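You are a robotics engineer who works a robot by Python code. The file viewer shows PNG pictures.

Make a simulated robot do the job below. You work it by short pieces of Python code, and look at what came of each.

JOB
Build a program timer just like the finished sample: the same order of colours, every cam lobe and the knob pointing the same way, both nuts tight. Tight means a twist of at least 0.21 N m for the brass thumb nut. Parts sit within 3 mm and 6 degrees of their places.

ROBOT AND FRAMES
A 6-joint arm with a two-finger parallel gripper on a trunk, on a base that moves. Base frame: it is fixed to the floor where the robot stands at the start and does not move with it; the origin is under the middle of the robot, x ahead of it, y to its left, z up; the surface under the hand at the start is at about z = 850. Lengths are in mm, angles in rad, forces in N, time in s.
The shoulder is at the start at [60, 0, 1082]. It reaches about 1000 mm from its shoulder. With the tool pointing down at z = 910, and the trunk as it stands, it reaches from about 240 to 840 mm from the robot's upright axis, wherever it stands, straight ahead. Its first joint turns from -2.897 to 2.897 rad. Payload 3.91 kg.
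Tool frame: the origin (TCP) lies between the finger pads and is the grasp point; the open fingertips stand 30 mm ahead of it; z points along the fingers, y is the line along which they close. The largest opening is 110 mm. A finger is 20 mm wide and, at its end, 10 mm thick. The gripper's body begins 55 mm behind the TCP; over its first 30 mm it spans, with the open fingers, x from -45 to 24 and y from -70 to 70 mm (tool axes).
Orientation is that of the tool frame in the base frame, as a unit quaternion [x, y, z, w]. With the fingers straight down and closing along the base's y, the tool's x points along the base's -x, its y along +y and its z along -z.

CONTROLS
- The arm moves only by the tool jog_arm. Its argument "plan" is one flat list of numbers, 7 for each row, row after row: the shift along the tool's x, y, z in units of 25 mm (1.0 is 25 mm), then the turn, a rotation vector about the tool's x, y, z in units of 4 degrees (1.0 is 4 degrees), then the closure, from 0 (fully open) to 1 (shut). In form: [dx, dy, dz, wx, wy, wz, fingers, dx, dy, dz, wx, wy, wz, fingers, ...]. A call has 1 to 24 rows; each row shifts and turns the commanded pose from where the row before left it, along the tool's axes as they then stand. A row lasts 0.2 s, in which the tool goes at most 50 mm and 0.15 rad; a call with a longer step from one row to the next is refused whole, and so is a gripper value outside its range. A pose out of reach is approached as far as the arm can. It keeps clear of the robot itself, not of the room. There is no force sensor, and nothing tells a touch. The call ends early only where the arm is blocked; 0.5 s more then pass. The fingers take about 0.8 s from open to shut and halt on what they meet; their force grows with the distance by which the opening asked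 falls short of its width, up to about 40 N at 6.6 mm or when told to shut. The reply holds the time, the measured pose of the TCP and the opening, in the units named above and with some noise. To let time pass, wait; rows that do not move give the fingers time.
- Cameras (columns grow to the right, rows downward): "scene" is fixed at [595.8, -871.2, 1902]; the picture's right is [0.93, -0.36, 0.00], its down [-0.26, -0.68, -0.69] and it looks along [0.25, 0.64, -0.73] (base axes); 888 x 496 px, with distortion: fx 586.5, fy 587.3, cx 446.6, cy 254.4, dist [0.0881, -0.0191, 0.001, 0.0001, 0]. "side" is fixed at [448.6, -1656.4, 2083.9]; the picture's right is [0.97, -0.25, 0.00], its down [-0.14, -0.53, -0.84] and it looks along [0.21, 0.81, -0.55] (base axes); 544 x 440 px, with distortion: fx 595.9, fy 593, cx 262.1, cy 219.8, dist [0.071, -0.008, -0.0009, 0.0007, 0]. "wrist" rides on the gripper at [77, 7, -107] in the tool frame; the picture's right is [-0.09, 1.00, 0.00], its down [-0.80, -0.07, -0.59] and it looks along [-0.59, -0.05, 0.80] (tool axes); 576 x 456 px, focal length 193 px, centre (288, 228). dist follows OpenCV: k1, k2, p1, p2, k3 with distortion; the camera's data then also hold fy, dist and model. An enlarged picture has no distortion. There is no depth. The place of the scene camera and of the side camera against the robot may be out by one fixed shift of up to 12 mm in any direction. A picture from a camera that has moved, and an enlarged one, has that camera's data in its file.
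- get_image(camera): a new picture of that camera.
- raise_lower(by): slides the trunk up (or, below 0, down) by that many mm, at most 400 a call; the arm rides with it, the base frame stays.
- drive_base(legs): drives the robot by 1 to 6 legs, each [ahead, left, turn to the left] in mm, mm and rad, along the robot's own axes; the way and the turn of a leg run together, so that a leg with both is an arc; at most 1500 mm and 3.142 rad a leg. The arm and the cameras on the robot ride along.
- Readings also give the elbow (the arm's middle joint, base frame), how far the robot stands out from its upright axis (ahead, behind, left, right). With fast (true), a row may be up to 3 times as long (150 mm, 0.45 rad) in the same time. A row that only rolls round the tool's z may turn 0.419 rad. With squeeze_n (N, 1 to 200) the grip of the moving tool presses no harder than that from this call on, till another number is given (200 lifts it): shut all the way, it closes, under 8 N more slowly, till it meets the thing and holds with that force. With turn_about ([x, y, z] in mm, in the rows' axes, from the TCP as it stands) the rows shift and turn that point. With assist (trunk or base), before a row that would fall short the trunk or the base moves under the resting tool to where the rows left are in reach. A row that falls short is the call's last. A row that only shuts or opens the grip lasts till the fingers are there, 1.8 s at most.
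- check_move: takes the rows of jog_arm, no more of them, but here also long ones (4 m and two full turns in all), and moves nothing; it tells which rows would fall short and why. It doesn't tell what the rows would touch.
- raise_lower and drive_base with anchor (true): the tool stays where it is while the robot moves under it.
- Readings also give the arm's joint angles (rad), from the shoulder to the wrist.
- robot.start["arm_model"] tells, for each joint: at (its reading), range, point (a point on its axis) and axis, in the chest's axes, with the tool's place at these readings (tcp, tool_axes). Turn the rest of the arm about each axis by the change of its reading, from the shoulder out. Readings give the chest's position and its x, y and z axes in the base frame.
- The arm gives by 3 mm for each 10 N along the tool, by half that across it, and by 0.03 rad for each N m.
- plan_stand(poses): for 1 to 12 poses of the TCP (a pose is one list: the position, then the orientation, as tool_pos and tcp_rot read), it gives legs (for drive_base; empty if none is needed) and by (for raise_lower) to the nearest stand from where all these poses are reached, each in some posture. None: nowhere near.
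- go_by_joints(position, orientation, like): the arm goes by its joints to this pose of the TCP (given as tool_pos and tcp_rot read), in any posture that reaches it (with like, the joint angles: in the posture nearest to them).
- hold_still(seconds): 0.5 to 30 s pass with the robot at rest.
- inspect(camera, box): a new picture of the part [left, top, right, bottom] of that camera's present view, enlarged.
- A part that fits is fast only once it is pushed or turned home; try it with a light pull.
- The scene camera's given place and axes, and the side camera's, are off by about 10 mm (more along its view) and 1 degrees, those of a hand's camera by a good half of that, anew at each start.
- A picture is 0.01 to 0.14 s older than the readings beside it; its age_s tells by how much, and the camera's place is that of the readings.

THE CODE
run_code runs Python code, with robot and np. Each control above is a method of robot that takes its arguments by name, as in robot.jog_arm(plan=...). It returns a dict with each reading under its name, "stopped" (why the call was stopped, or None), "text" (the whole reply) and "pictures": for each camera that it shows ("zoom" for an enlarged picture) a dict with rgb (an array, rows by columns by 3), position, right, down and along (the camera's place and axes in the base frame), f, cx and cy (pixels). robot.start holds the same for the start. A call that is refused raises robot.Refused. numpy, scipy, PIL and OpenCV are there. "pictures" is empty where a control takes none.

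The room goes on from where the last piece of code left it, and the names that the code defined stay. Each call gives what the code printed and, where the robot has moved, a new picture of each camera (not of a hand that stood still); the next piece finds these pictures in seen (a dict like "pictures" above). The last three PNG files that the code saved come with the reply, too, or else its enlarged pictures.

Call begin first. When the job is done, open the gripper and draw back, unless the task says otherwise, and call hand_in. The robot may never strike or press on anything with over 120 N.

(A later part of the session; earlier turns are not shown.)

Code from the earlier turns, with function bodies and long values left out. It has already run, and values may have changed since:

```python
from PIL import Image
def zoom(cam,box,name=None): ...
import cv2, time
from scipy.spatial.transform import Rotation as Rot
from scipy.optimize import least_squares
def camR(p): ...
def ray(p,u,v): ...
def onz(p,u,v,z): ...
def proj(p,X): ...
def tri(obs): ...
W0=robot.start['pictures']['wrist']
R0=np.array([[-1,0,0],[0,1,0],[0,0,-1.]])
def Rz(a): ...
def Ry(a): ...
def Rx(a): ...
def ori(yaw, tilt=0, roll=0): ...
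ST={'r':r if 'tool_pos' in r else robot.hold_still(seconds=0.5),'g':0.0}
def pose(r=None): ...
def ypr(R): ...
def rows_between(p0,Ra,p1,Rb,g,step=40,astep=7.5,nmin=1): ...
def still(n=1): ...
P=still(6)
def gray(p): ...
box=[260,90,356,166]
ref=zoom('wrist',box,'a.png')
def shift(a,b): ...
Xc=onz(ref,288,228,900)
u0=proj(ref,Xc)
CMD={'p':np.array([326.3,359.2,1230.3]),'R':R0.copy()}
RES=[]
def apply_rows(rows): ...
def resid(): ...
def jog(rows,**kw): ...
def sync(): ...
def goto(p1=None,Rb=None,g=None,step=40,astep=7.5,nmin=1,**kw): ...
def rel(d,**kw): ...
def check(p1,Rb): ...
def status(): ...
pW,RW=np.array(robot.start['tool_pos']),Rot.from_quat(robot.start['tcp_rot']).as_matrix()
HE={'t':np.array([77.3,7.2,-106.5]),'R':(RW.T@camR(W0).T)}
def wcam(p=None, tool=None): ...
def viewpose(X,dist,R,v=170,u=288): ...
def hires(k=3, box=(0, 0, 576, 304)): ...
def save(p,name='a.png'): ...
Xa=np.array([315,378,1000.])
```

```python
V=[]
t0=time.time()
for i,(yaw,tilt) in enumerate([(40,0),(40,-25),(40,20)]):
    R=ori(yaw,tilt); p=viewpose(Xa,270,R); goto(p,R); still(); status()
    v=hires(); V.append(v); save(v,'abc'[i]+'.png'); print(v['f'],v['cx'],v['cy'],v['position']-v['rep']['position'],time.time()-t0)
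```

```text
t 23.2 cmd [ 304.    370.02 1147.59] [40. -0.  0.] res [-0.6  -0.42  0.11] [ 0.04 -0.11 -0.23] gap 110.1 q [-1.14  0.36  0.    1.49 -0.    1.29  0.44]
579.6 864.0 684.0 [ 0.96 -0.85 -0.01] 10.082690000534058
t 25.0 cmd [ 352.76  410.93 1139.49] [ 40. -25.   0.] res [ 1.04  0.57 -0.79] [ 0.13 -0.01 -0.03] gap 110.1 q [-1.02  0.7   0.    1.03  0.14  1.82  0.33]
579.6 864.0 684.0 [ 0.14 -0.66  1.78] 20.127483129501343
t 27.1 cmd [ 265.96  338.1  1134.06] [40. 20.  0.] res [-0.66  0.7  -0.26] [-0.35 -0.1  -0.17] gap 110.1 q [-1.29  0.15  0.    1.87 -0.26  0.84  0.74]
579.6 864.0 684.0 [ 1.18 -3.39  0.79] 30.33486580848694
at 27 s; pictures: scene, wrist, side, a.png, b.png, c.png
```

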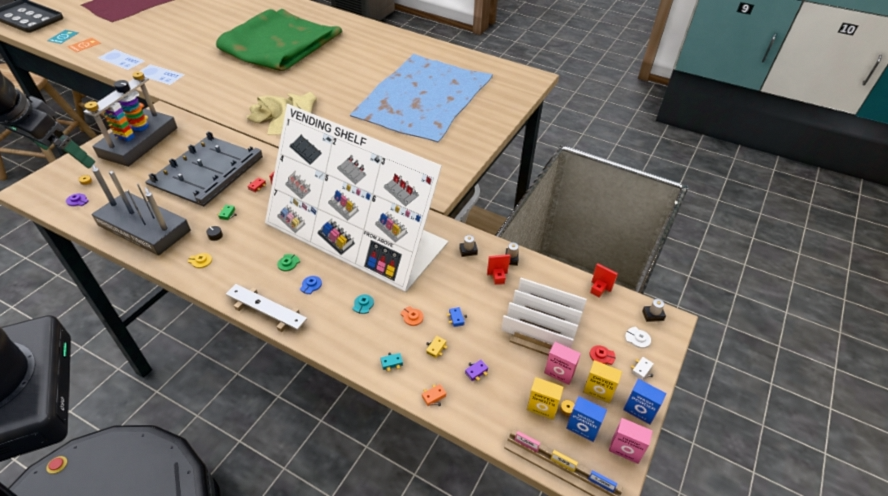

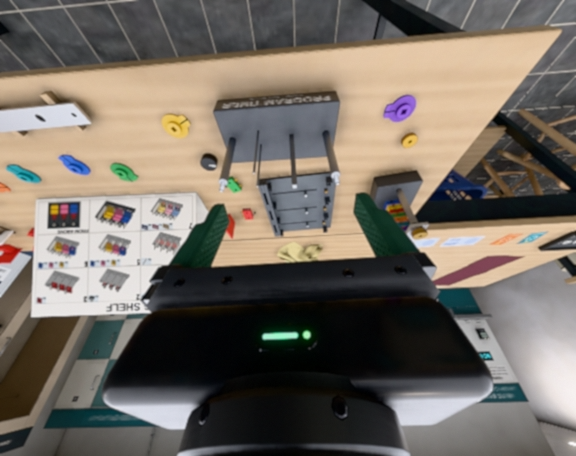

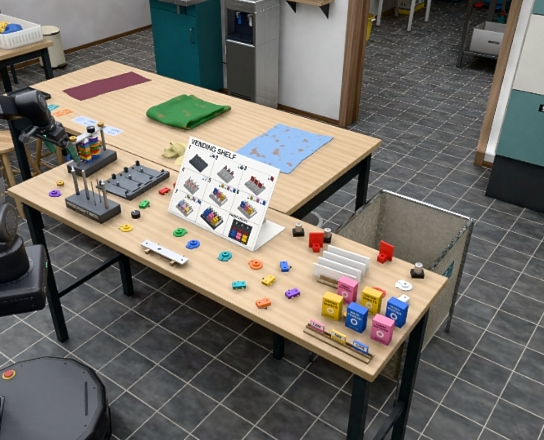

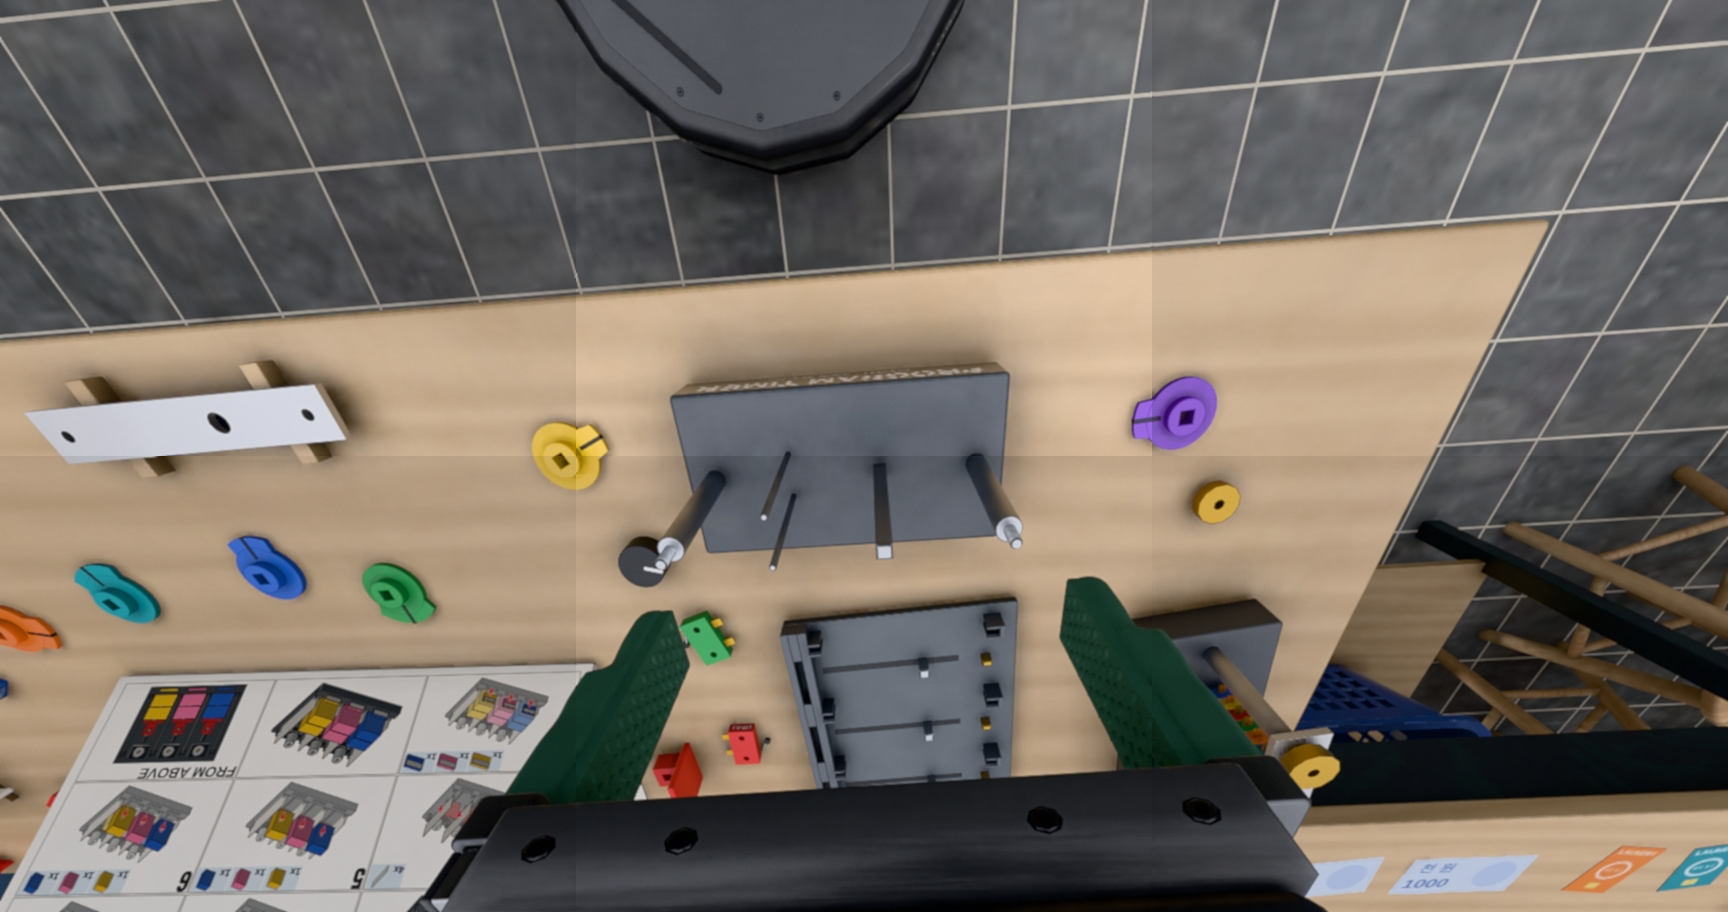

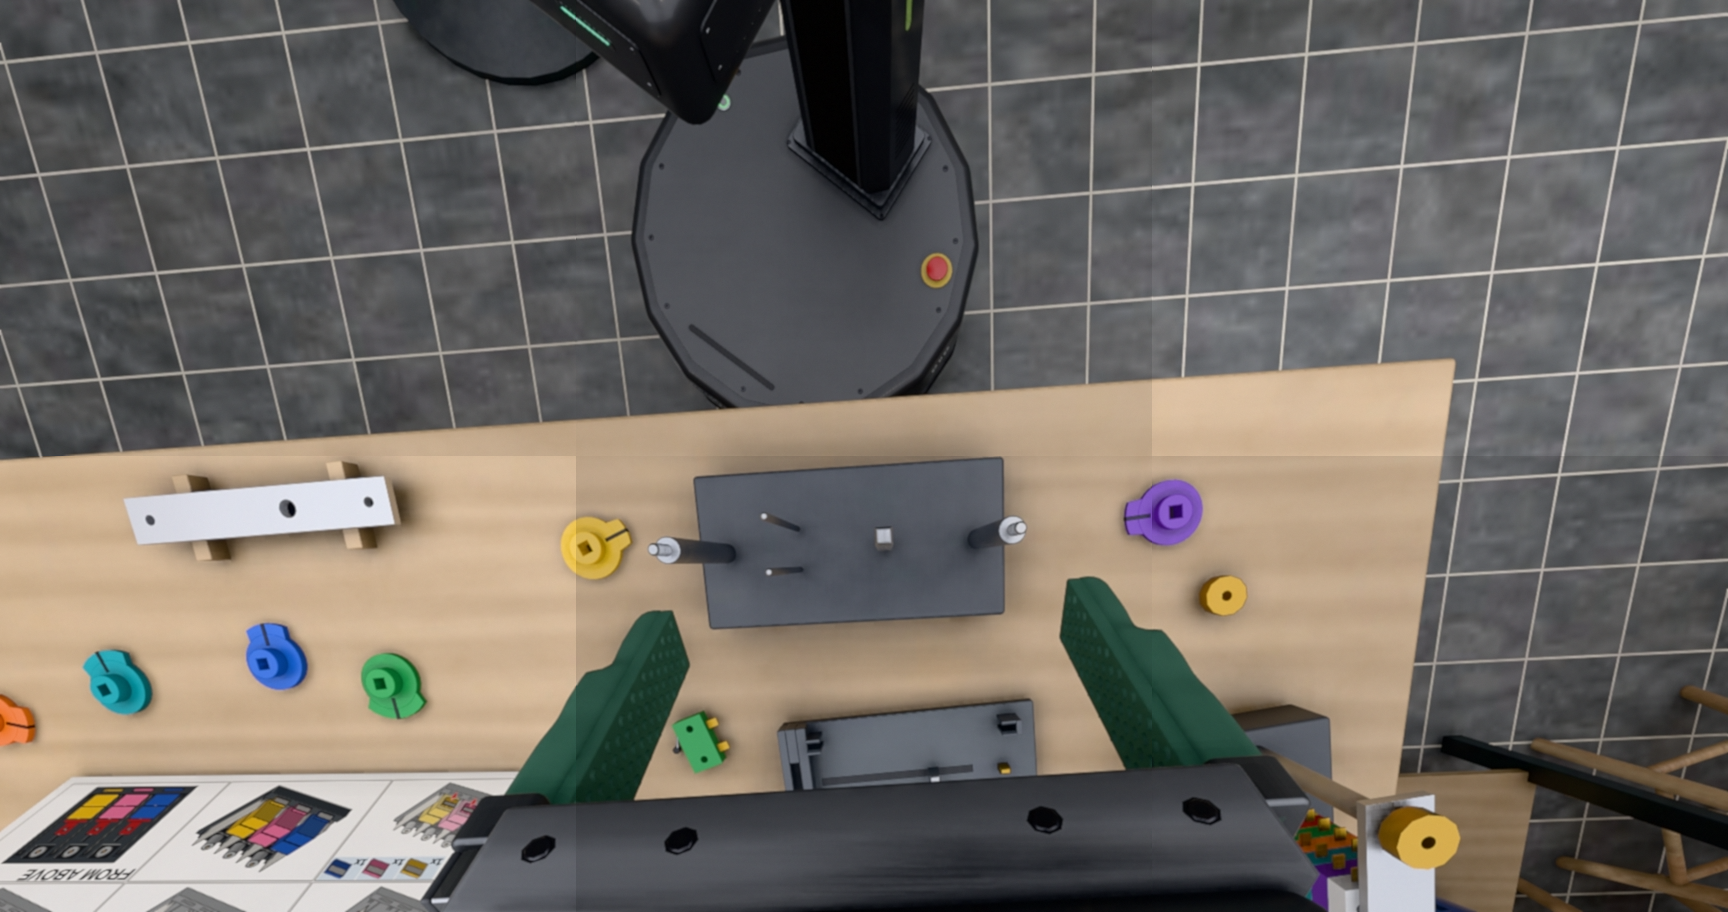

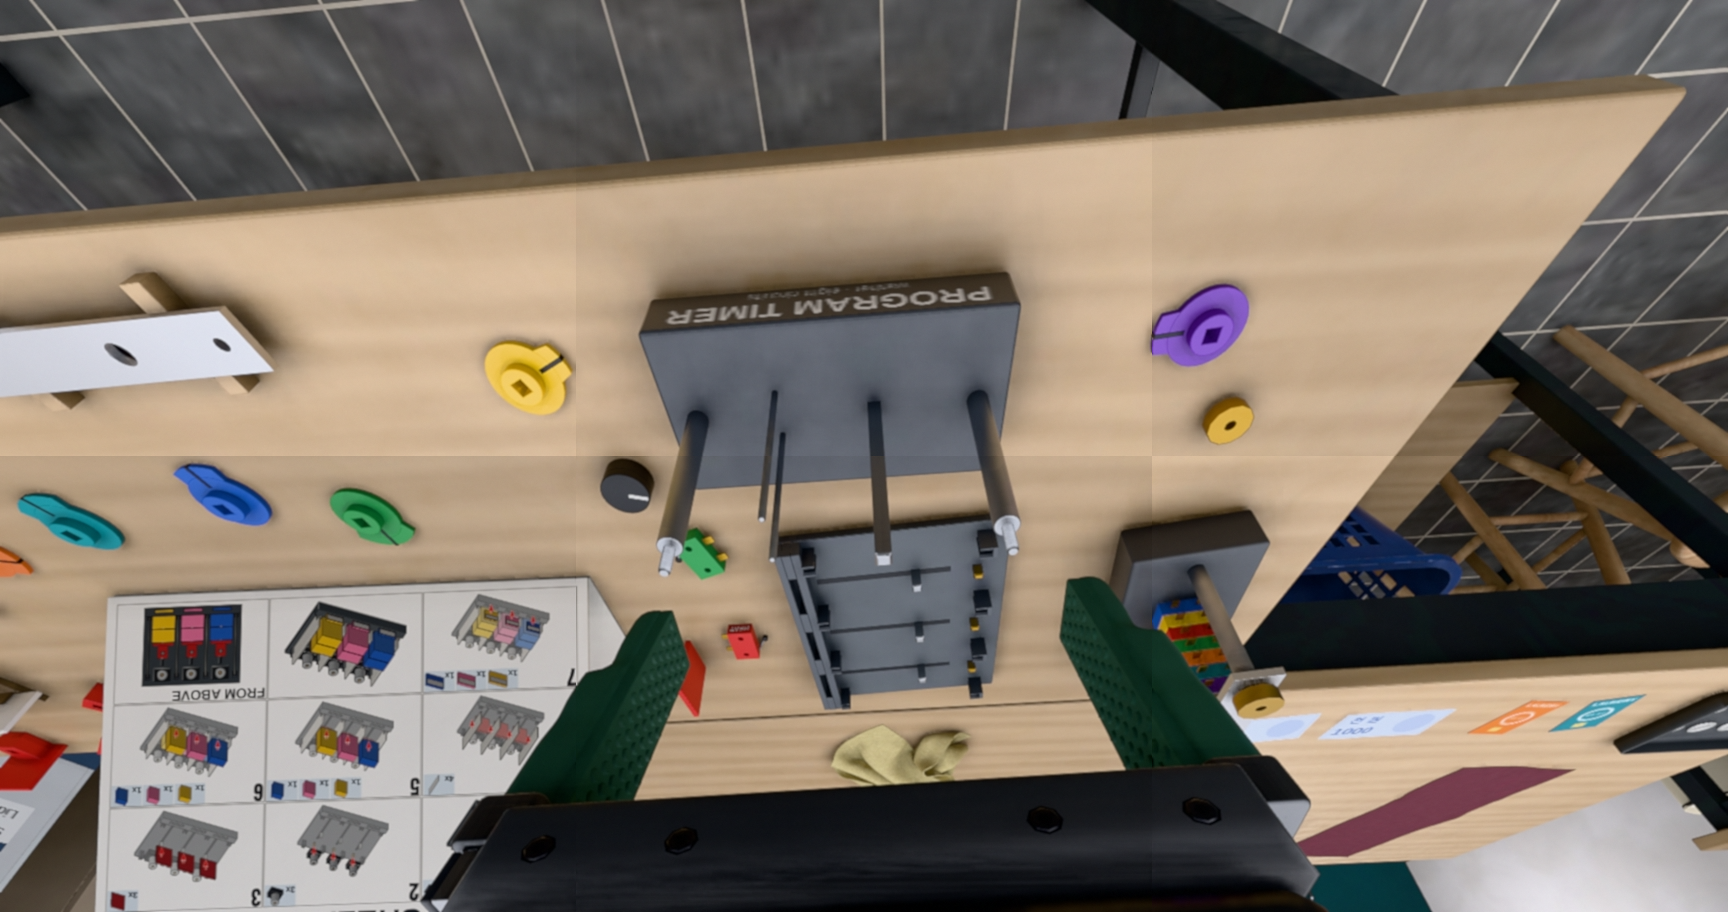

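```python
for i,(yaw,tilt,dist,v_,u_) in enumerate([(-30,0,260,170,288),(-95,0,260,170,288),(40,0,350,150,288),(110,0,260,170,288),(165,0,260,170,288),(40,0,235,165,288),(40,-10,300,120,220),(40,10,300,120,350)]):
    R=ori(yaw,tilt); p=viewpose(Xa,dist,R,v_,u_); assert p[2]>1105,p
    goto(p,R); still(); status()
    v=hires(); V.append(v)
def small(p,s=0.33): return cv2.resize(p['rgb'],None,fx=s,fy=s,interpolation=cv2.INTER_AREA)
save(np.vstack([np.hstack([small(V[3+2*j+i]) for i in range(2)]) for j in range(4)]))
```

```text
t 30.1 cmd [ 306.5   383.66 1138.18] [-30.   0.   0.] res [ 0.1  -0.06  0.02] [0.25 0.05 0.2 ] gap 110.1 q [-1.14  0.4   0.    1.47  0.    1.27  1.66]
t 32.8 cmd [ 316.54  388.1  1138.18] [-95.  -0.   0.] res [ 0.76  1.3  -0.98] [-0.08  0.08  0.06] gap 110.1 q [-1.12  0.42  0.    1.44  0.    1.28  2.78]
t 37.4 cmd [ 307.11  372.13 1232.36] [40. -0.  0.] res [-0.41  1.17  1.44] [-0.28 -0.23  0.13] gap 110.1 q [-1.13  0.31  0.    1.31 -0.    1.52  0.43]
t 40.4 cmd [ 317.87  368.2  1138.18] [110.  -0.   0.] res [-0.37  1.1  -1.08] [0.16 0.03 0.04] gap 110.1 q [-1.1   0.38  0.    1.49  0.    1.26 -0.81]
t 42.8 cmd [ 324.67  374.73 1138.18] [165.  -0.   0.] res [0.43 0.07 0.92] [ 0.    0.   -0.29] gap 110.1 q [-1.1   0.41  0.    1.46  0.    1.28 -1.78]
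t 47.0 cmd [ 318.    379.77 1116.46] [40. -0.  0.] res [ 0.7  -0.17  0.44] [ 0.04 -0.11 -0.12] gap 110.1 q [-1.11  0.43  0.    1.5  -0.    1.22  0.42]
t 48.8 cmd [ 322.    493.14 1166.74] [ 40. -10.  -0.] res [ 2.2   0.66 -0.64] [ 0.04  0.15 -0.08] gap 110.1 q [-1.17  0.68  0.    0.95  0.08  1.66  0.47]
t 50.7 cmd [ 370.83  314.4  1183.11] [40. 10.  0.] res [-0.33  0.5   0.79] [-0.12  0.06  0.03] gap 110.1 q [-0.96  0.26  0.    1.54 -0.05  1.18  0.28]
at 51 s; pictures: scene, wrist, side, a.png
```

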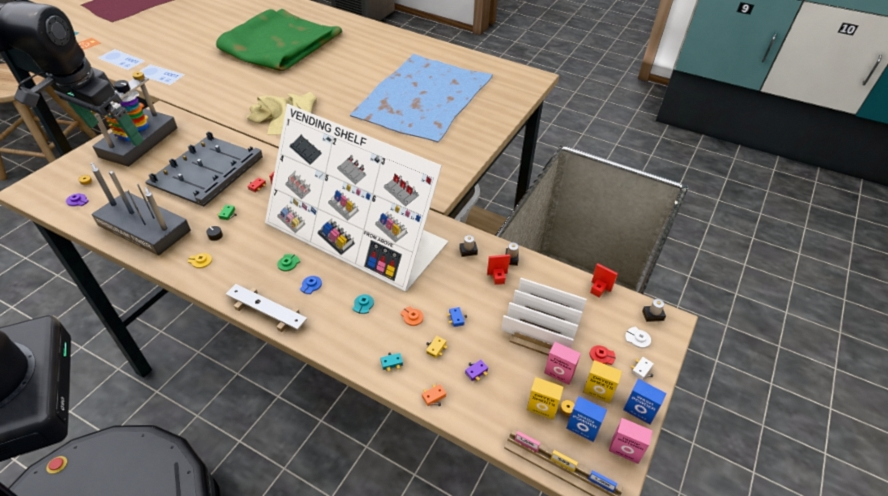

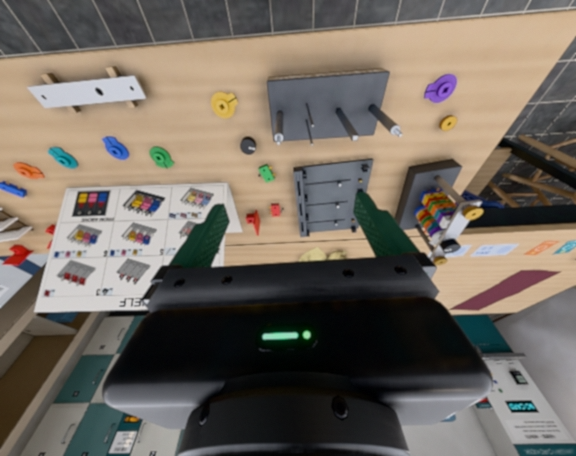

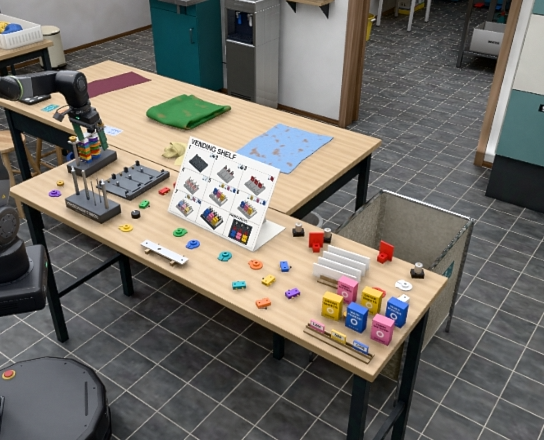

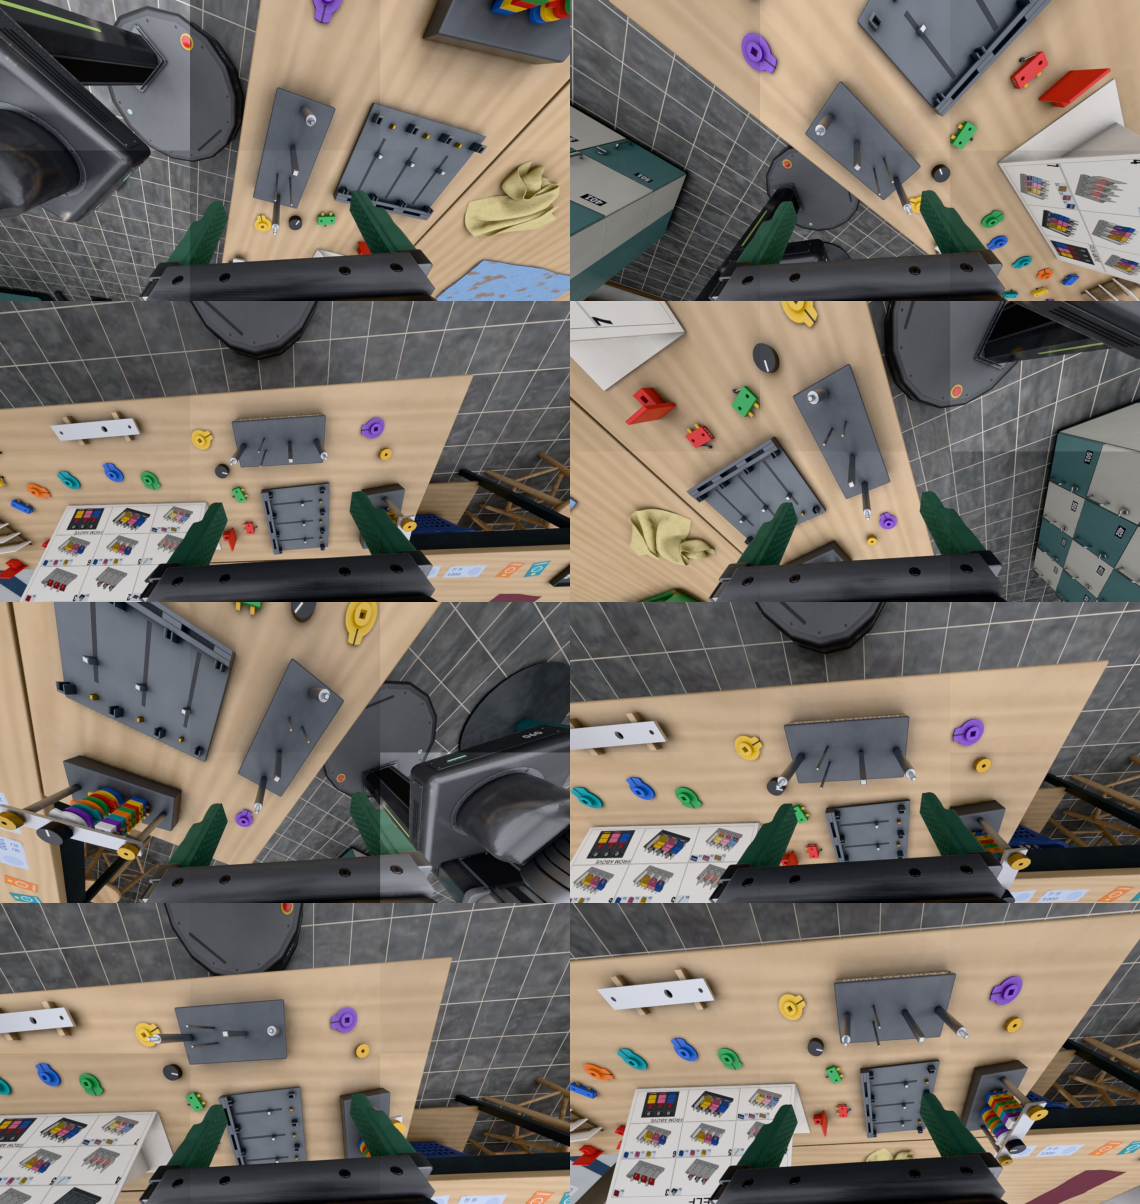

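```python
man=dict(studR=[(660,567),(653,549),(664,572)],studL=[(1016,543),(1020,528),(1011,551)],shaft=[(884,552),(884,541),(883,560)],rodN=[(764,518),(764,516),(762,520)],rodF=[(772,568),(768,572),(772,560)],
 nut=[(1219,504),(1227,595),(1230,426)],pl1=[(308,415),(368,502),(222,345)],pl2=[(219,423),(287,509),(121,354)],sg1=[(696,630),(689,729),(696,553)],sg2=[(710,652),(704,759),(709,570)])
LM={}
for k,o in man.items():
    X,e=tri([(V[i],*o[i]) for i in range(3)]); LM[k]=X; print(k,X,np.abs(e).max())
def rect(p,X,half=12,res=0.1,yaw=0,z=None,hy=None):
    # top view of the plane z; picture right = yaw direction, up = yaw+90
    hy=hy or half
    nx=int(round(2*half/res)); ny=int(round(2*hy/res)); a=(np.arange(nx)+.5)*res-half; b=(np.arange(ny)+.5)*res-hy
    A,B=np.meshgrid(a,-b); c,s=np.cos(np.radians(yaw)),np.sin(np.radians(yaw))
    P=np.stack([X[0]+c*A-s*B,X[1]+s*A+c*B,np.full_like(A,X[2] if z is None else z)],-1)
    uv=proj(p,P.reshape(-1,3)).reshape(ny,nx,2).astype(np.float32)-.5
    return cv2.remap(p['rgb'],uv[...,0],uv[...,1],cv2.INTER_CUBIC),P
def montage():
    save(np.vstack([np.hstack([rect(v,LM[k],10,0.2)[0] for v in V]) for k in LM]))
montage()
```

```text
studR [ 381.49  314.55 1018.  ] 1.7824057530824575
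studL [ 284.69  436.2  1018.38] 1.1922352072681406
shaft [ 321.26  392.92 1016.63] 2.1552991250696323
rodN [ 343.11  342.76 1001.88] 1.4285175392094516
rodF [ 362.49  357.76 1001.72] 1.0984566960351003
nut [214.72 593.85 876.32] 1.5790960104209262
pl1 [494.5   94.51 878.2 ] 2.767383623016144
pl2 [531.41  49.71 876.96] 3.1309471875265444
sg1 [499.11 353.52 879.39] 4.147769556987441
sg2 [516.38 371.92 872.07] 2.3877901748950308
at 51 s; pictures: a.png
```

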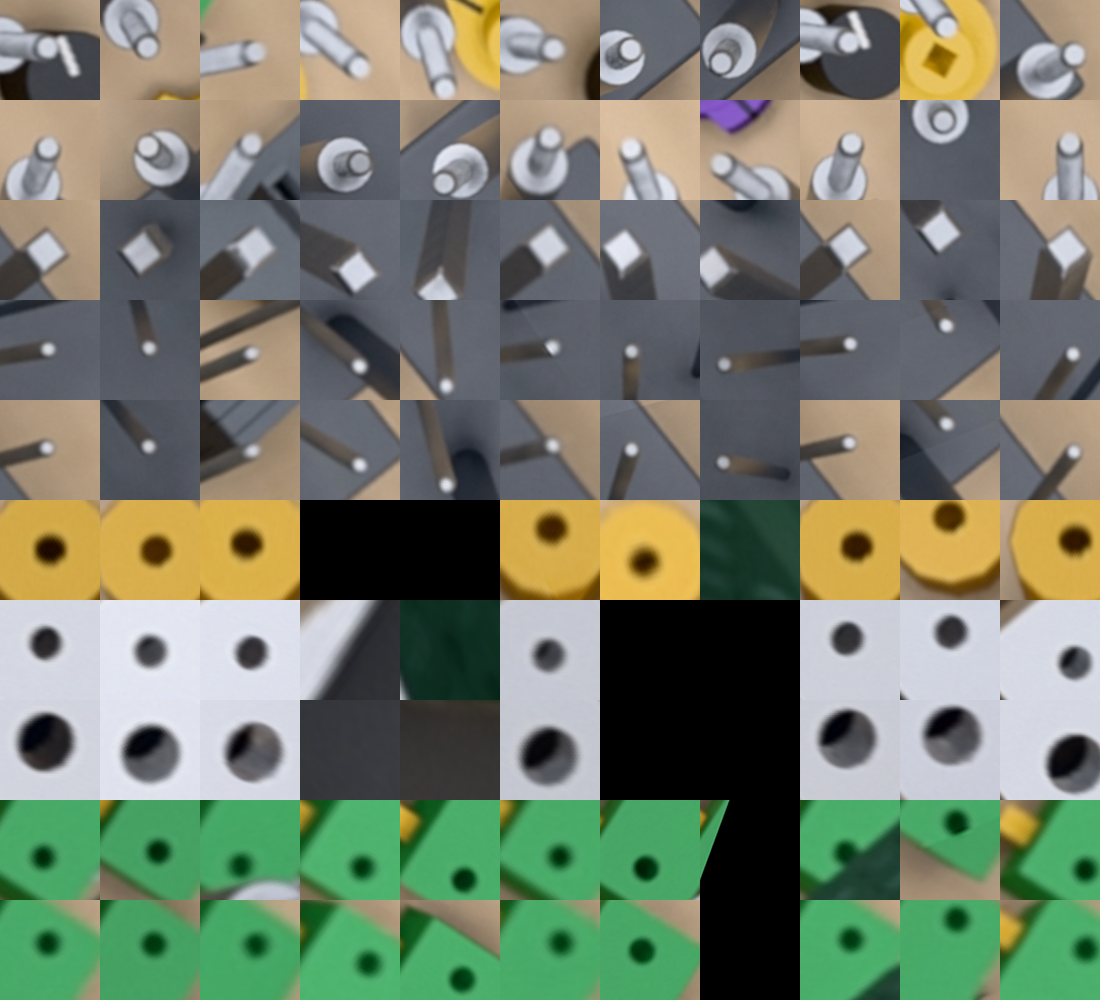

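```python
from scipy import ndimage as ndi
def disc_find(p,X,rad,sign,half=10,res=0.1,z=None,ring=1.6):
    im,P=rect(p,X,half+rad*2,res,z=z); g=im.astype(np.float32).mean(2)
    n=int(rad*ring/res)+2; yy,xx=np.mgrid[-n:n+1,-n:n+1]*res; rr=np.hypot(xx,yy)
    ki=(rr<rad).astype(np.float32); ko=((rr>=rad)&(rr<rad*ring)).astype(np.float32)
    s=sign*cv2.filter2D(g,-1,ki/ki.sum()-ko/ko.sum())
    s=cv2.GaussianBlur(s,(0,0),1.5)
    m=np.hypot(P[...,0]-X[0],P[...,1]-X[1])<half; s[~m]=-1e3
    j,i=np.unravel_index(s.argmax(),s.shape); return P[j,i],s[j,i]
spec=dict(rodN=(1.2,1),rodF=(1.2,1),nut=(3,-1),pl1=(3.2,-1),pl2=(5.8,-1),sg1=(2.4,-1),sg2=(2.4,-1))
skip={('nut',3),('nut',4),('nut',7),('sg1',7),('sg2',7),('sg1',8),('sg1',2),('sg1',9)}|{(k,i) for k in('pl1','pl2') for i in (3,4,6,7)}
OBS=[]
for k,(rad,sg) in spec.items():
    for i,v in enumerate(V):
        if (k,i) in skip: continue
        X,s=disc_find(v,LM[k],rad,sg); OBS.append((i,k,proj(v,X)))
HE0={k:v.copy() for k,v in HE.items()}
def run_ba(views,obs,lm,fit_he=True,sp=0.4,sr=0.1,fitf=False):
    keys=sorted({k for _,k,_ in obs}); nv=len(views)
    def unpack(x):
        he=dict(t=HE['t']+x[:3]*fit_he,R=HE['R']@Rot.from_rotvec(np.radians(x[3:6])*fit_he).as_matrix())
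        cams=[]
        for i,v in enumerate(views):
            d=x[7+6*i:13+6*i]; tp,tR=v['tool']; tp=tp+d[:3]; tR=Rot.from_rotvec(np.radians(d[3:])).as_matrix()@tR
            Rc=tR@he['R']; c=dict(f=v['f']*(1+x[6]*fitf),cx=v['cx'],cy=v['cy'],position=tp+tR@he['t']); c['right'],c['down'],c['along']=Rc.T; cams.append(c)
        return he,cams,{k:x[7+6*nv+3*j:10+6*nv+3*j] for j,k in enumerate(keys)}
    def f(x):
        he,cams,L=unpack(x)
        e=[(proj(cams[i],L[k])-uv)/0.5 for i,k,uv in obs]
        d=x[7:7+6*nv].reshape(-1,6)/([sp]*3+[sr]*3)
        return np.r_[np.ravel(e),d.ravel(),x[:3]/10,x[3:6]/2,x[6]/0.02]
    x0=np.r_[np.zeros(7+6*nv),np.ravel([lm[k] for k in keys])]
    s=least_squares(f,x0,loss='soft_l1',f_scale=2)
    he,cams,L=unpack(s.x); cov=np.linalg.inv(s.jac.T@s.jac)
    return he,cams,L,s,np.sqrt(np.diag(cov))
for ff in (False,True):
    he,cams,L,s,sd=run_ba(V,OBS,LM,fitf=ff)
    print('cost',s.cost,'dHE',s.x[:6],'f',s.x[6]*100,'sd',sd[:6],sd[6]*100); print(s.x[7:7+66].reshape(-1,6)); print(np.sqrt(np.mean(s.fun[:2*len(OBS)]**2))*.5, L)
```

```text
cost 21.80792834810385 dHE [  9.06  -1.14 -10.04  -0.28   0.23  -0.54] f -9.791030530293121e-19 sd [0.54 0.37 1.24 0.09 0.1  0.12] 2.0000000000000004
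[[-0.09 -0.03  0.84 -0.03 -0.09 -0.1 ]
 [ 0.33  0.01 -0.32  0.   -0.08 -0.1 ]
 [ 0.02  0.47 -0.21  0.03  0.02 -0.  ]
 [-0.26 -0.23  0.08  0.06  0.03  0.11]
 [ 0.01  0.52 -0.32  0.06  0.02 -0.  ]
 [-0.02  0.02  0.34 -0.1  -0.08  0.14]
 [-0.25 -0.06 -0.05  0.08  0.03  0.02]
 [-0.03 -0.34  0.02 -0.05  0.   -0.02]
 [ 0.08 -0.61  0.12  0.   -0.03 -0.02]
 [ 0.16 -0.12 -0.28 -0.01  0.04 -0.08]
 [ 0.05  0.39  0.01  0.01  0.1   0.11]]
0.17066139274379813 {'nut': array([207.18, 602.49, 866.08]), 'pl1': array([504.07,  80.46, 872.63]), 'pl2': array([542.25,  34.85, 872.69]), 'rodF': array([ 363.22,  354.46, 1000.23]), 'rodN': array([ 343.16,  338.19, 1000.18]), 'sg1': array([512.77, 349.71, 864.87]), 'sg2': array([526.52, 371.7 , 864.93])}
cost 19.305494054512785 dHE [ 8.27 -1.33 -8.51 -0.38  0.27 -0.58] f -0.8570318698633342 sd [0.64 0.38 1.41 0.1  0.1  0.12] 0.3822205933126626
[[-0.04 -0.02  0.74 -0.02 -0.09 -0.08]
 [ 0.35 -0.07 -0.61  0.   -0.05 -0.09]
 [-0.05  0.47 -0.1   0.04  0.02  0.01]
 [-0.21 -0.2   0.01  0.04  0.06  0.07]
 [-0.03  0.55 -0.38  0.04  0.02 -0.03]
 [ 0.05  0.02  0.16 -0.07 -0.09  0.15]
 [-0.26 -0.07  0.02  0.06  0.    0.02]
 [ 0.03 -0.33  0.01 -0.05 -0.   -0.02]
 [ 0.07 -0.61  0.15 -0.   -0.02 -0.01]
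 [ 0.05 -0.08 -0.13  0.01  0.06 -0.07]
 [ 0.06  0.36  0.15  0.03  0.06  0.11]]
0.15859171326103516 {'nut': array([206.29, 603.25, 865.87]), 'pl1': array([504.66,  80.11, 872.8 ]), 'pl2': array([543. ,  34.4, 872.8]), 'rodF': array([ 363.28,  354.5 , 1000.41]), 'rodN': array([ 343.23,  338.21, 1000.32]), 'sg1': array([513.42, 349.77, 864.74]), 'sg2': array([527.15, 371.77, 864.95])}
at 51 s; pictures: none, as the robot has not moved
```

```python
he,cams,L,s,sd=run_ba(V,OBS,LM,fitf=False)
HE.update(he); print(HE['t']); LM.update(L)
for v,c in zip(V,cams): v.update(c)
def tool2w(X,tool=None):
    tp,tR=tool or (CMD['p'],CMD['R']); return np.atleast_2d(X)@tR.T+tp
def draw(p,pts,col=(255,0,0),im=None,r=2,line=False,closed=False):
    im=p['rgb'].copy() if im is None else im
    uv=np.atleast_2d(proj(p,pts))-.5
    if line: cv2.polylines(im,[np.round(uv*16).astype(np.int32)],closed,col,1,cv2.LINE_AA,4)
    else:
        for u in uv: cv2.circle(im,tuple(np.round(u*16).astype(int)),r*16,col,1,cv2.LINE_AA,4)
    return im
ims=[]
for box in ([160,185,256,261],[335,180,431,256]):
    z=wcam(zoom('wrist',box)); sg=-1 if box[0]<200 else 1
    im=draw(z,tool2w([[10,55*sg,-20],[10,55*sg,30],[-10,55*sg,30],[-10,55*sg,-20]]),line=True)
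    im=draw(z,tool2w([[10,55*sg,30],[10,65*sg,30],[10,65*sg,-20]]),im=im,line=True); ims.append(im)
save(np.hstack(ims))
```

```text
[  86.36    6.06 -116.54]
at 51 s; pictures: a.png
```

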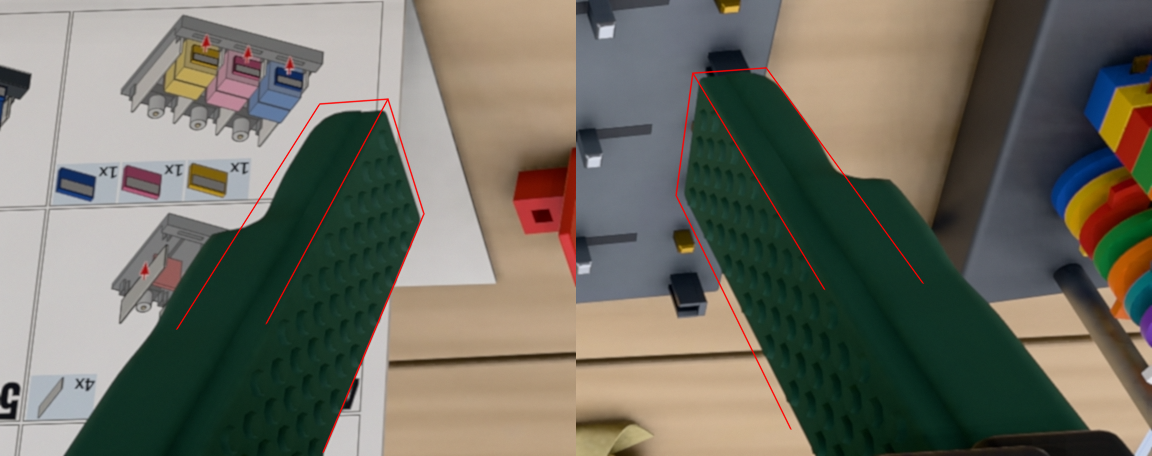

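```python
def tri_disc(X,rad,sign,views,half=6,it=3):
    for _ in range(it):
        o=[]
        for v in views:
            Y,s=disc_find(v,X,rad,sign,half=half,ring=1.35); o.append((v,*proj(v,Y)))
        X,e=tri(o); half=max(2,half/2)
    return X,np.linalg.norm(e,axis=1)
for k,rad in (('studR',2.0),('studL',2.0),('shaft',2.8)):
    X,e=tri([(V[i],*man[k][i]) for i in range(3)]); LM[k]=X; print(k,X,np.abs(e).max())
d=LM['studR']-LM['studL']; AY=np.degrees(np.arctan2(d[1],d[0])); print(AY,np.linalg.norm(d))
d=LM['rodF']-LM['rodN']; print(np.degrees(np.arctan2(d[1],d[0])),np.linalg.norm(d))
save(np.vstack([np.hstack([rect(v,LM[k],8,0.125,yaw=AY)[0] for v in V]) for k in ('studR','studL','shaft','rodN','rodF')]))
X,e=tri([(V[0],672,397),(V[1],695,478),(V[2],640,333)]);print(X,np.abs(e).max()); zb=X[2]
X,e=tri([(V[0],1009,373),(V[1],1003,458),(V[2],1020,302)]);print(X,np.abs(e).max())
X,e=tri([(V[0],707,552),(V[1],710,628)]);print(X,np.abs(e).max())
X,e=tri([(V[0],1548,223),(V[1],1455,360),(V[2],1686,90)]);print('table corner',X,np.abs(e).max())
X,e=tri([(V[0],1314,773),(V[1],1428,842),(V[2],1262,709)]);print('sample nut',X,np.abs(e).max())
```

```text
studR [ 383.46  309.   1017.81] 1.8846561096708
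studL [ 280.91  435.62 1017.32] 0.8876154826307356
shaft [ 319.67  390.54 1015.77] 1.4506841103034276
-50.99328889850271 162.94525741922408
39.031641450531296 25.8324304899486
[355.66 265.9  892.35] 0.5518509990986331
[231.9  418.86 890.69] 0.5939547809618944
[431.71 326.04 892.62] 0.15131544739494984
table corner [  1.79 624.9  847.71] 1.3393179038548624
sample nut [ 281.98  677.55 1022.48] 1.0066510969086266
at 51 s; pictures: a.png
```

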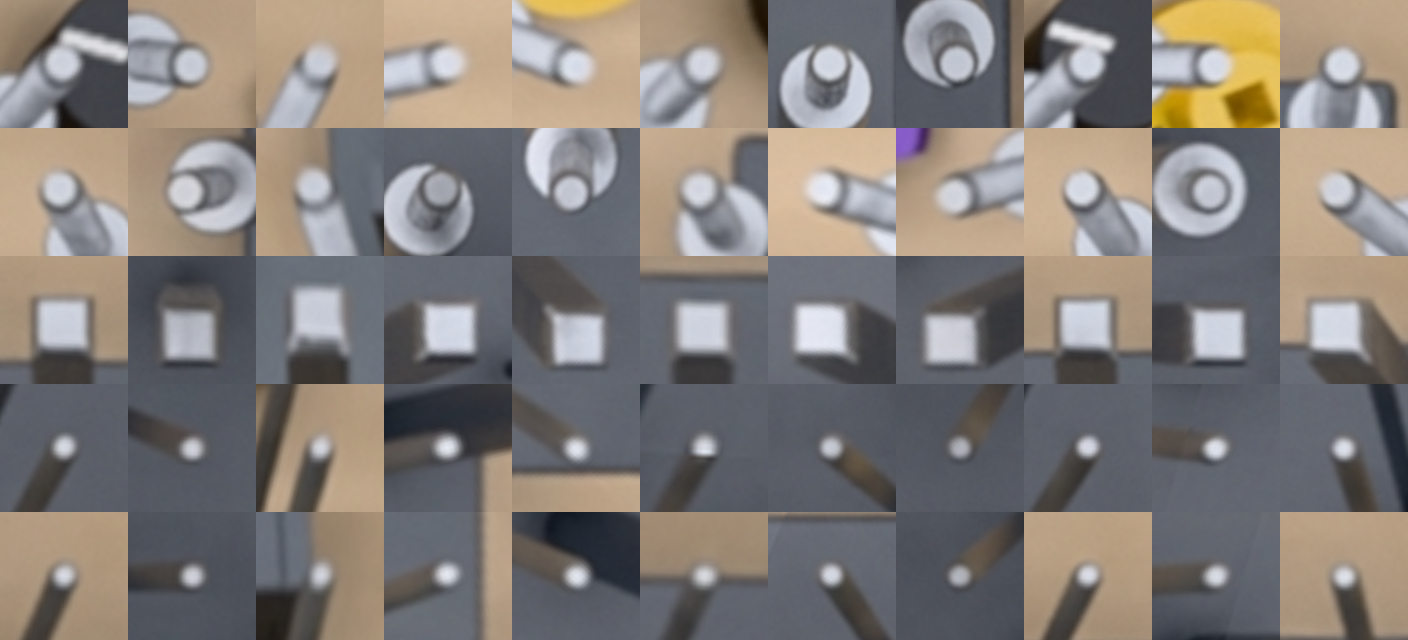

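```python
for k,rad in (('studR',2.0),('studL',2.0),('shaft',3.0)):
    X,e=tri_disc(LM[k],rad,1,[V[i] for i in (0,1,3,5,6,7,8,9,10)],half=3); LM[k]=X; print(k,X,e)
d=LM['studR']-LM['studL']; AY=np.degrees(np.arctan2(d[1],d[0])); print(AY,np.linalg.norm(d))
def toA(X): return (np.array(X)-[*LM['shaft'][:2],0])@Rz(AY)
for k in ('studR','studL','rodN','rodF'): print(k,toA(LM[k]))
Xs=np.array([340,735,950.])
for yaw,tilt,dist in [(129,15,300),(100,15,300),(40,0,330),(-30,15,300),(-50,10,300)]:
    R=ori(yaw,tilt); p=viewpose(Xs,dist,R,150); print(yaw,tilt,p,check(p,R)[:200])
```

```text
studR [ 383.27  309.12 1017.95] [0.11 0.22 0.36 0.11 0.48 0.75 0.23 0.44 0.52]
studL [ 280.56  436.13 1017.66] [0.62 0.19 1.12 0.25 0.26 1.27 0.34 0.74 0.14]
shaft [ 318.09  389.67 1017.92] [0.35 0.19 0.81 0.12 0.35 0.53 0.18 0.36 0.49]
-51.03935831688386 163.33947974184375
studR [ 103.61    0.04 1017.95]
studL [ -59.73    0.04 1017.66]
rodN [  55.79  -12.87 1000.18]
rodF [  55.76   12.96 1000.23]
129 15 [ 361.49  707.38 1120.29] every row is in reach
100 15 [ 345.41  700.43 1120.29] every row is in reach
40 0 [ 341.18  737.75 1152.55] would fall short: row 8 (row 8: joint 3 at its end (1 is at the shoulder); short by 49.0 mm and 0.035 rad; no clear posture reaches the last pose from here; it does with the base 141.0 mm ahead and 14
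-30 15 [ 310.04  753.08 1120.29] would fall short: row 8 (row 8: joint 3 at its end (1 is at the shoulder); short by 50.0 mm and 0.122 rad; no clear posture reaches the last pose from here; it does with the base 141.0 mm ahead and 14
-50 10 [ 327.66  750.77 1122.69] would fall short: row 7, 8 (row 7: joint 3 at its end (1 is at the shoulder); short by 7.0 mm and 0.017 rad; no clear posture reaches the last pose from here; it does with the base 141.0 mm ahead and
at 51 s; pictures: scene, wrist, side
```

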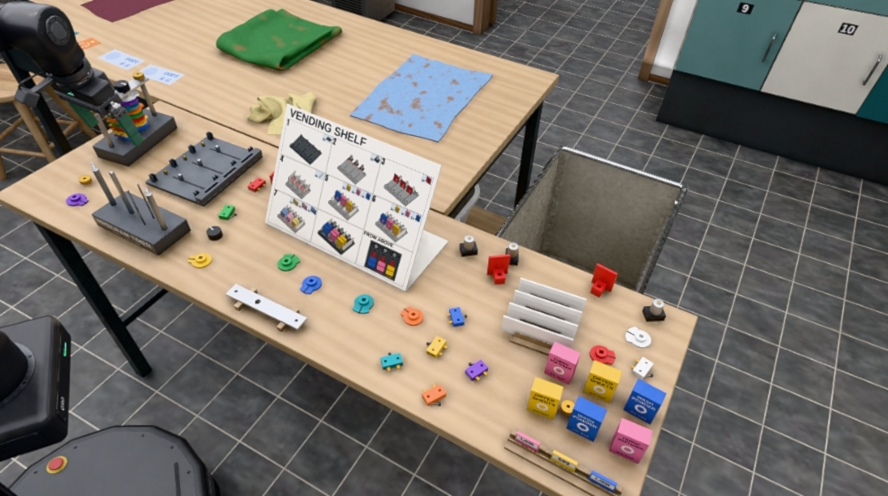

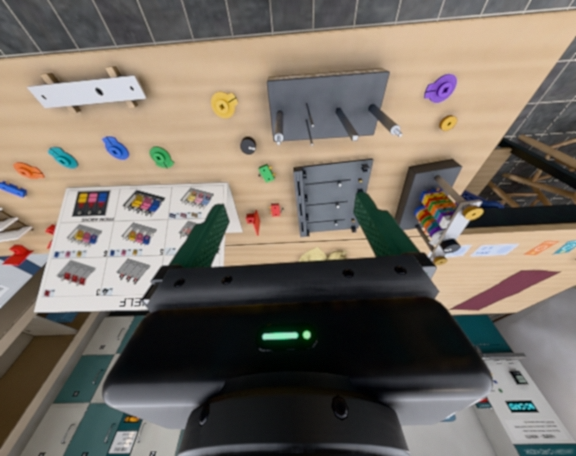

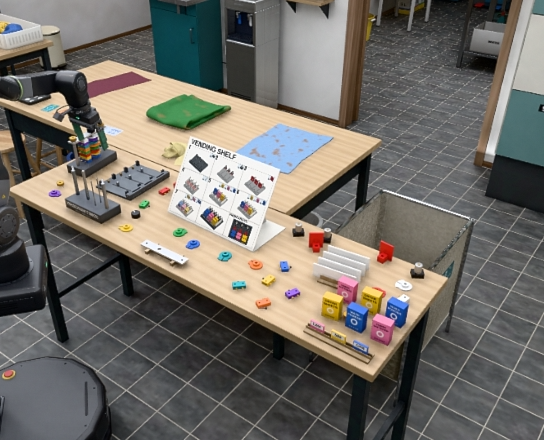

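```python
def campose(C,R): return np.array(C,float)-R@HE['t']
Xs=np.array([362.5,742.7,950.]); ea=np.array([np.cos(np.radians(AY)),np.sin(np.radians(AY)),0]); en=np.array([-ea[1],ea[0],0])
def zoomat(X,half=48,cam='wrist'):
    u,v=proj(wcam(),X); hw=half; hh=half*456/576
    u=np.clip(u,hw,576-hw); v=np.clip(v,hh,456-hh)
    return wcam(zoom(cam,[int(round(u-hw)),int(round(v-hh)),int(round(u-hw))+2*hw,int(round(v-hh))+int(round(2*hh))]))
def hiresat(X,nx=2,ny=2,k=6):
    u,v=proj(wcam(),X); w,h=576//k*nx,456//k*ny
    l=int(np.clip(u-w/2,0,576-w)); t=int(np.clip(v-h/2,0,456-h))
    return hires(k,(l,t,l+w,t+h))
SV=[]
R=ori(129,10); p=campose(Xs+ea*230-en*10+[0,0,225],R); print(p,check(p,R)[:100])
goto([380,450,1180],ori(80,5)); goto(p+[0,0,60],R); goto(p,R); still(); status()
v=hiresat(Xs); SV.append(v); save(v['rgb'][::-1,::-1])
```

```text
[ 437.79  643.2  1075.23] every row is in reach
t 56.5 cmd [ 437.79  643.2  1075.23] [129.  10.  -0.] res [-1.49  1.3   0.97] [ 0.07  0.01 -0.02] gap 110.1 q [-1.08  1.12  0.    0.38  0.16  1.57 -1.16]
at 57 s; pictures: scene, wrist, side, a.png
```

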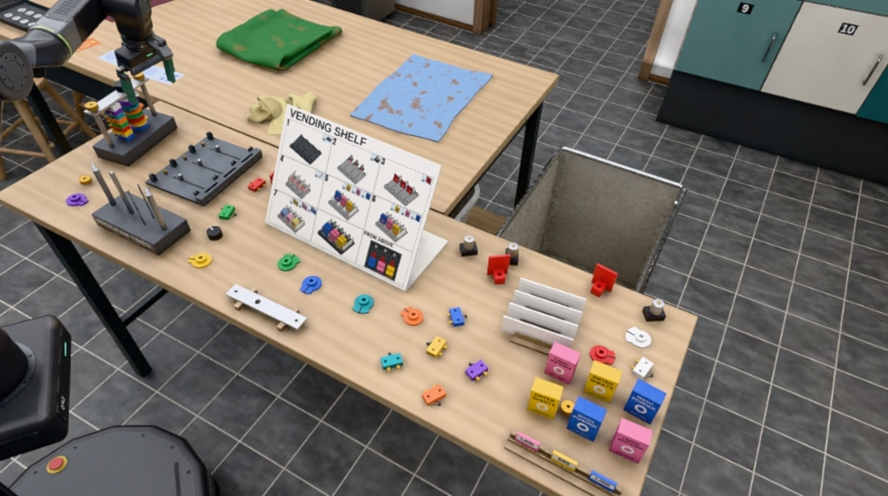

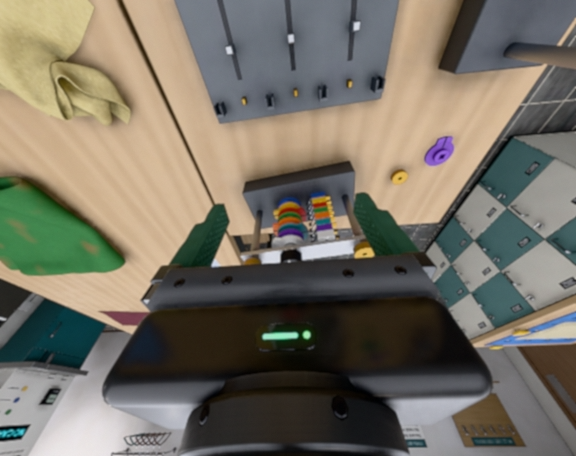

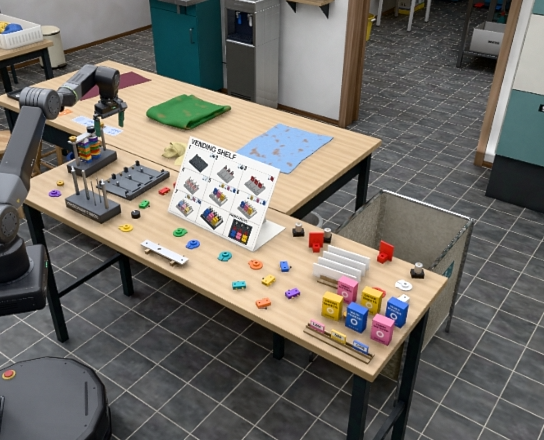

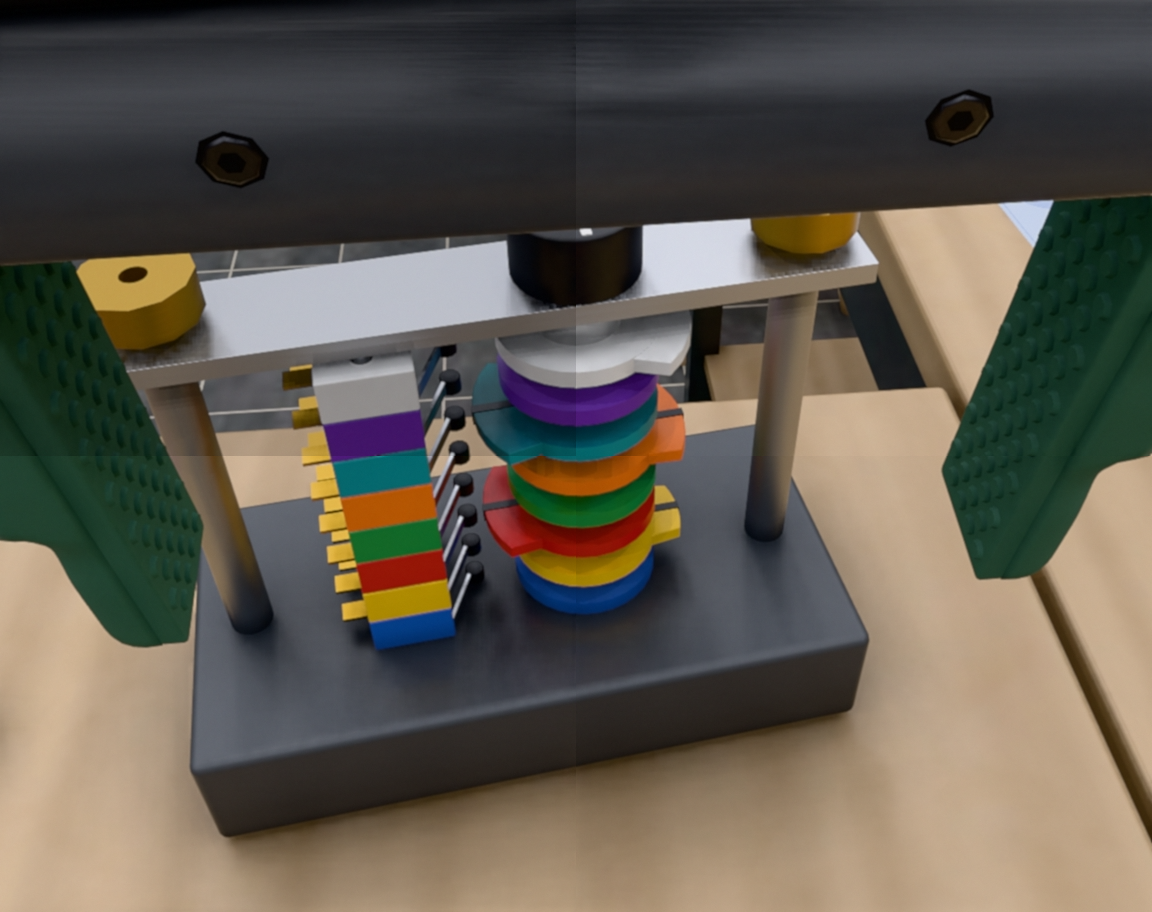

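```python
for nm,C,R in [('top',Xs+ea*60-en*60+[0,0,300],ori(80,5)),('L1',Xs-ea*170-en*130+[0,0,230],ori(20,20)),('L2',Xs-ea*170-en*170+[0,0,220],ori(10,25)),('L3',Xs-ea*150-en*150+[0,0,220],ori(30,25)),('L4',Xs-ea*190-en*170+[0,0,200],ori(30,30))]:
    p=campose(C,R); print(nm,p,check(p,R)[:150], proj(wcam(tool=(p,R)),Xs))
```

```text
top [ 376.24  752.   1141.43] would fall short: row 3, 4 (row 3: joint 3 at its end (1 is at the shoulder); short by 37.0 mm and 0.209 rad; no clear posture reaches the last pose f [295.68 133.37]
L1 [ 270.31  828.84 1100.03] would fall short: row 6, 7, 8 (row 6: joint 3 at its end (1 is at the shoulder); short by 6.0 mm and 0.035 rad; no clear posture reaches the last pose [212.01 167.97]
L2 [ 250.06  784.18 1100.88] would fall short: row 8 (row 8: joint 3 at its end (1 is at the shoulder); short by 11.0 mm and 0.087 rad; no clear posture reaches the last pose from [253.02 178.  ]
L3 [ 265.01  823.54 1100.88] would fall short: row 7 (row 7: joint 3 at its end (1 is at the shoulder); short by 34.0 mm and 0.227 rad; no clear posture reaches the last pose from [200.14 150.56]
L4 [ 229.1   844.83 1092.26] would fall short: row 7 (row 7: joint 3 at its end (1 is at the shoulder); short by 36.0 mm and 0.209 rad; no clear posture reaches the last pose from [176.8  159.13]
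at 57 s; pictures: scene, wrist, side
```

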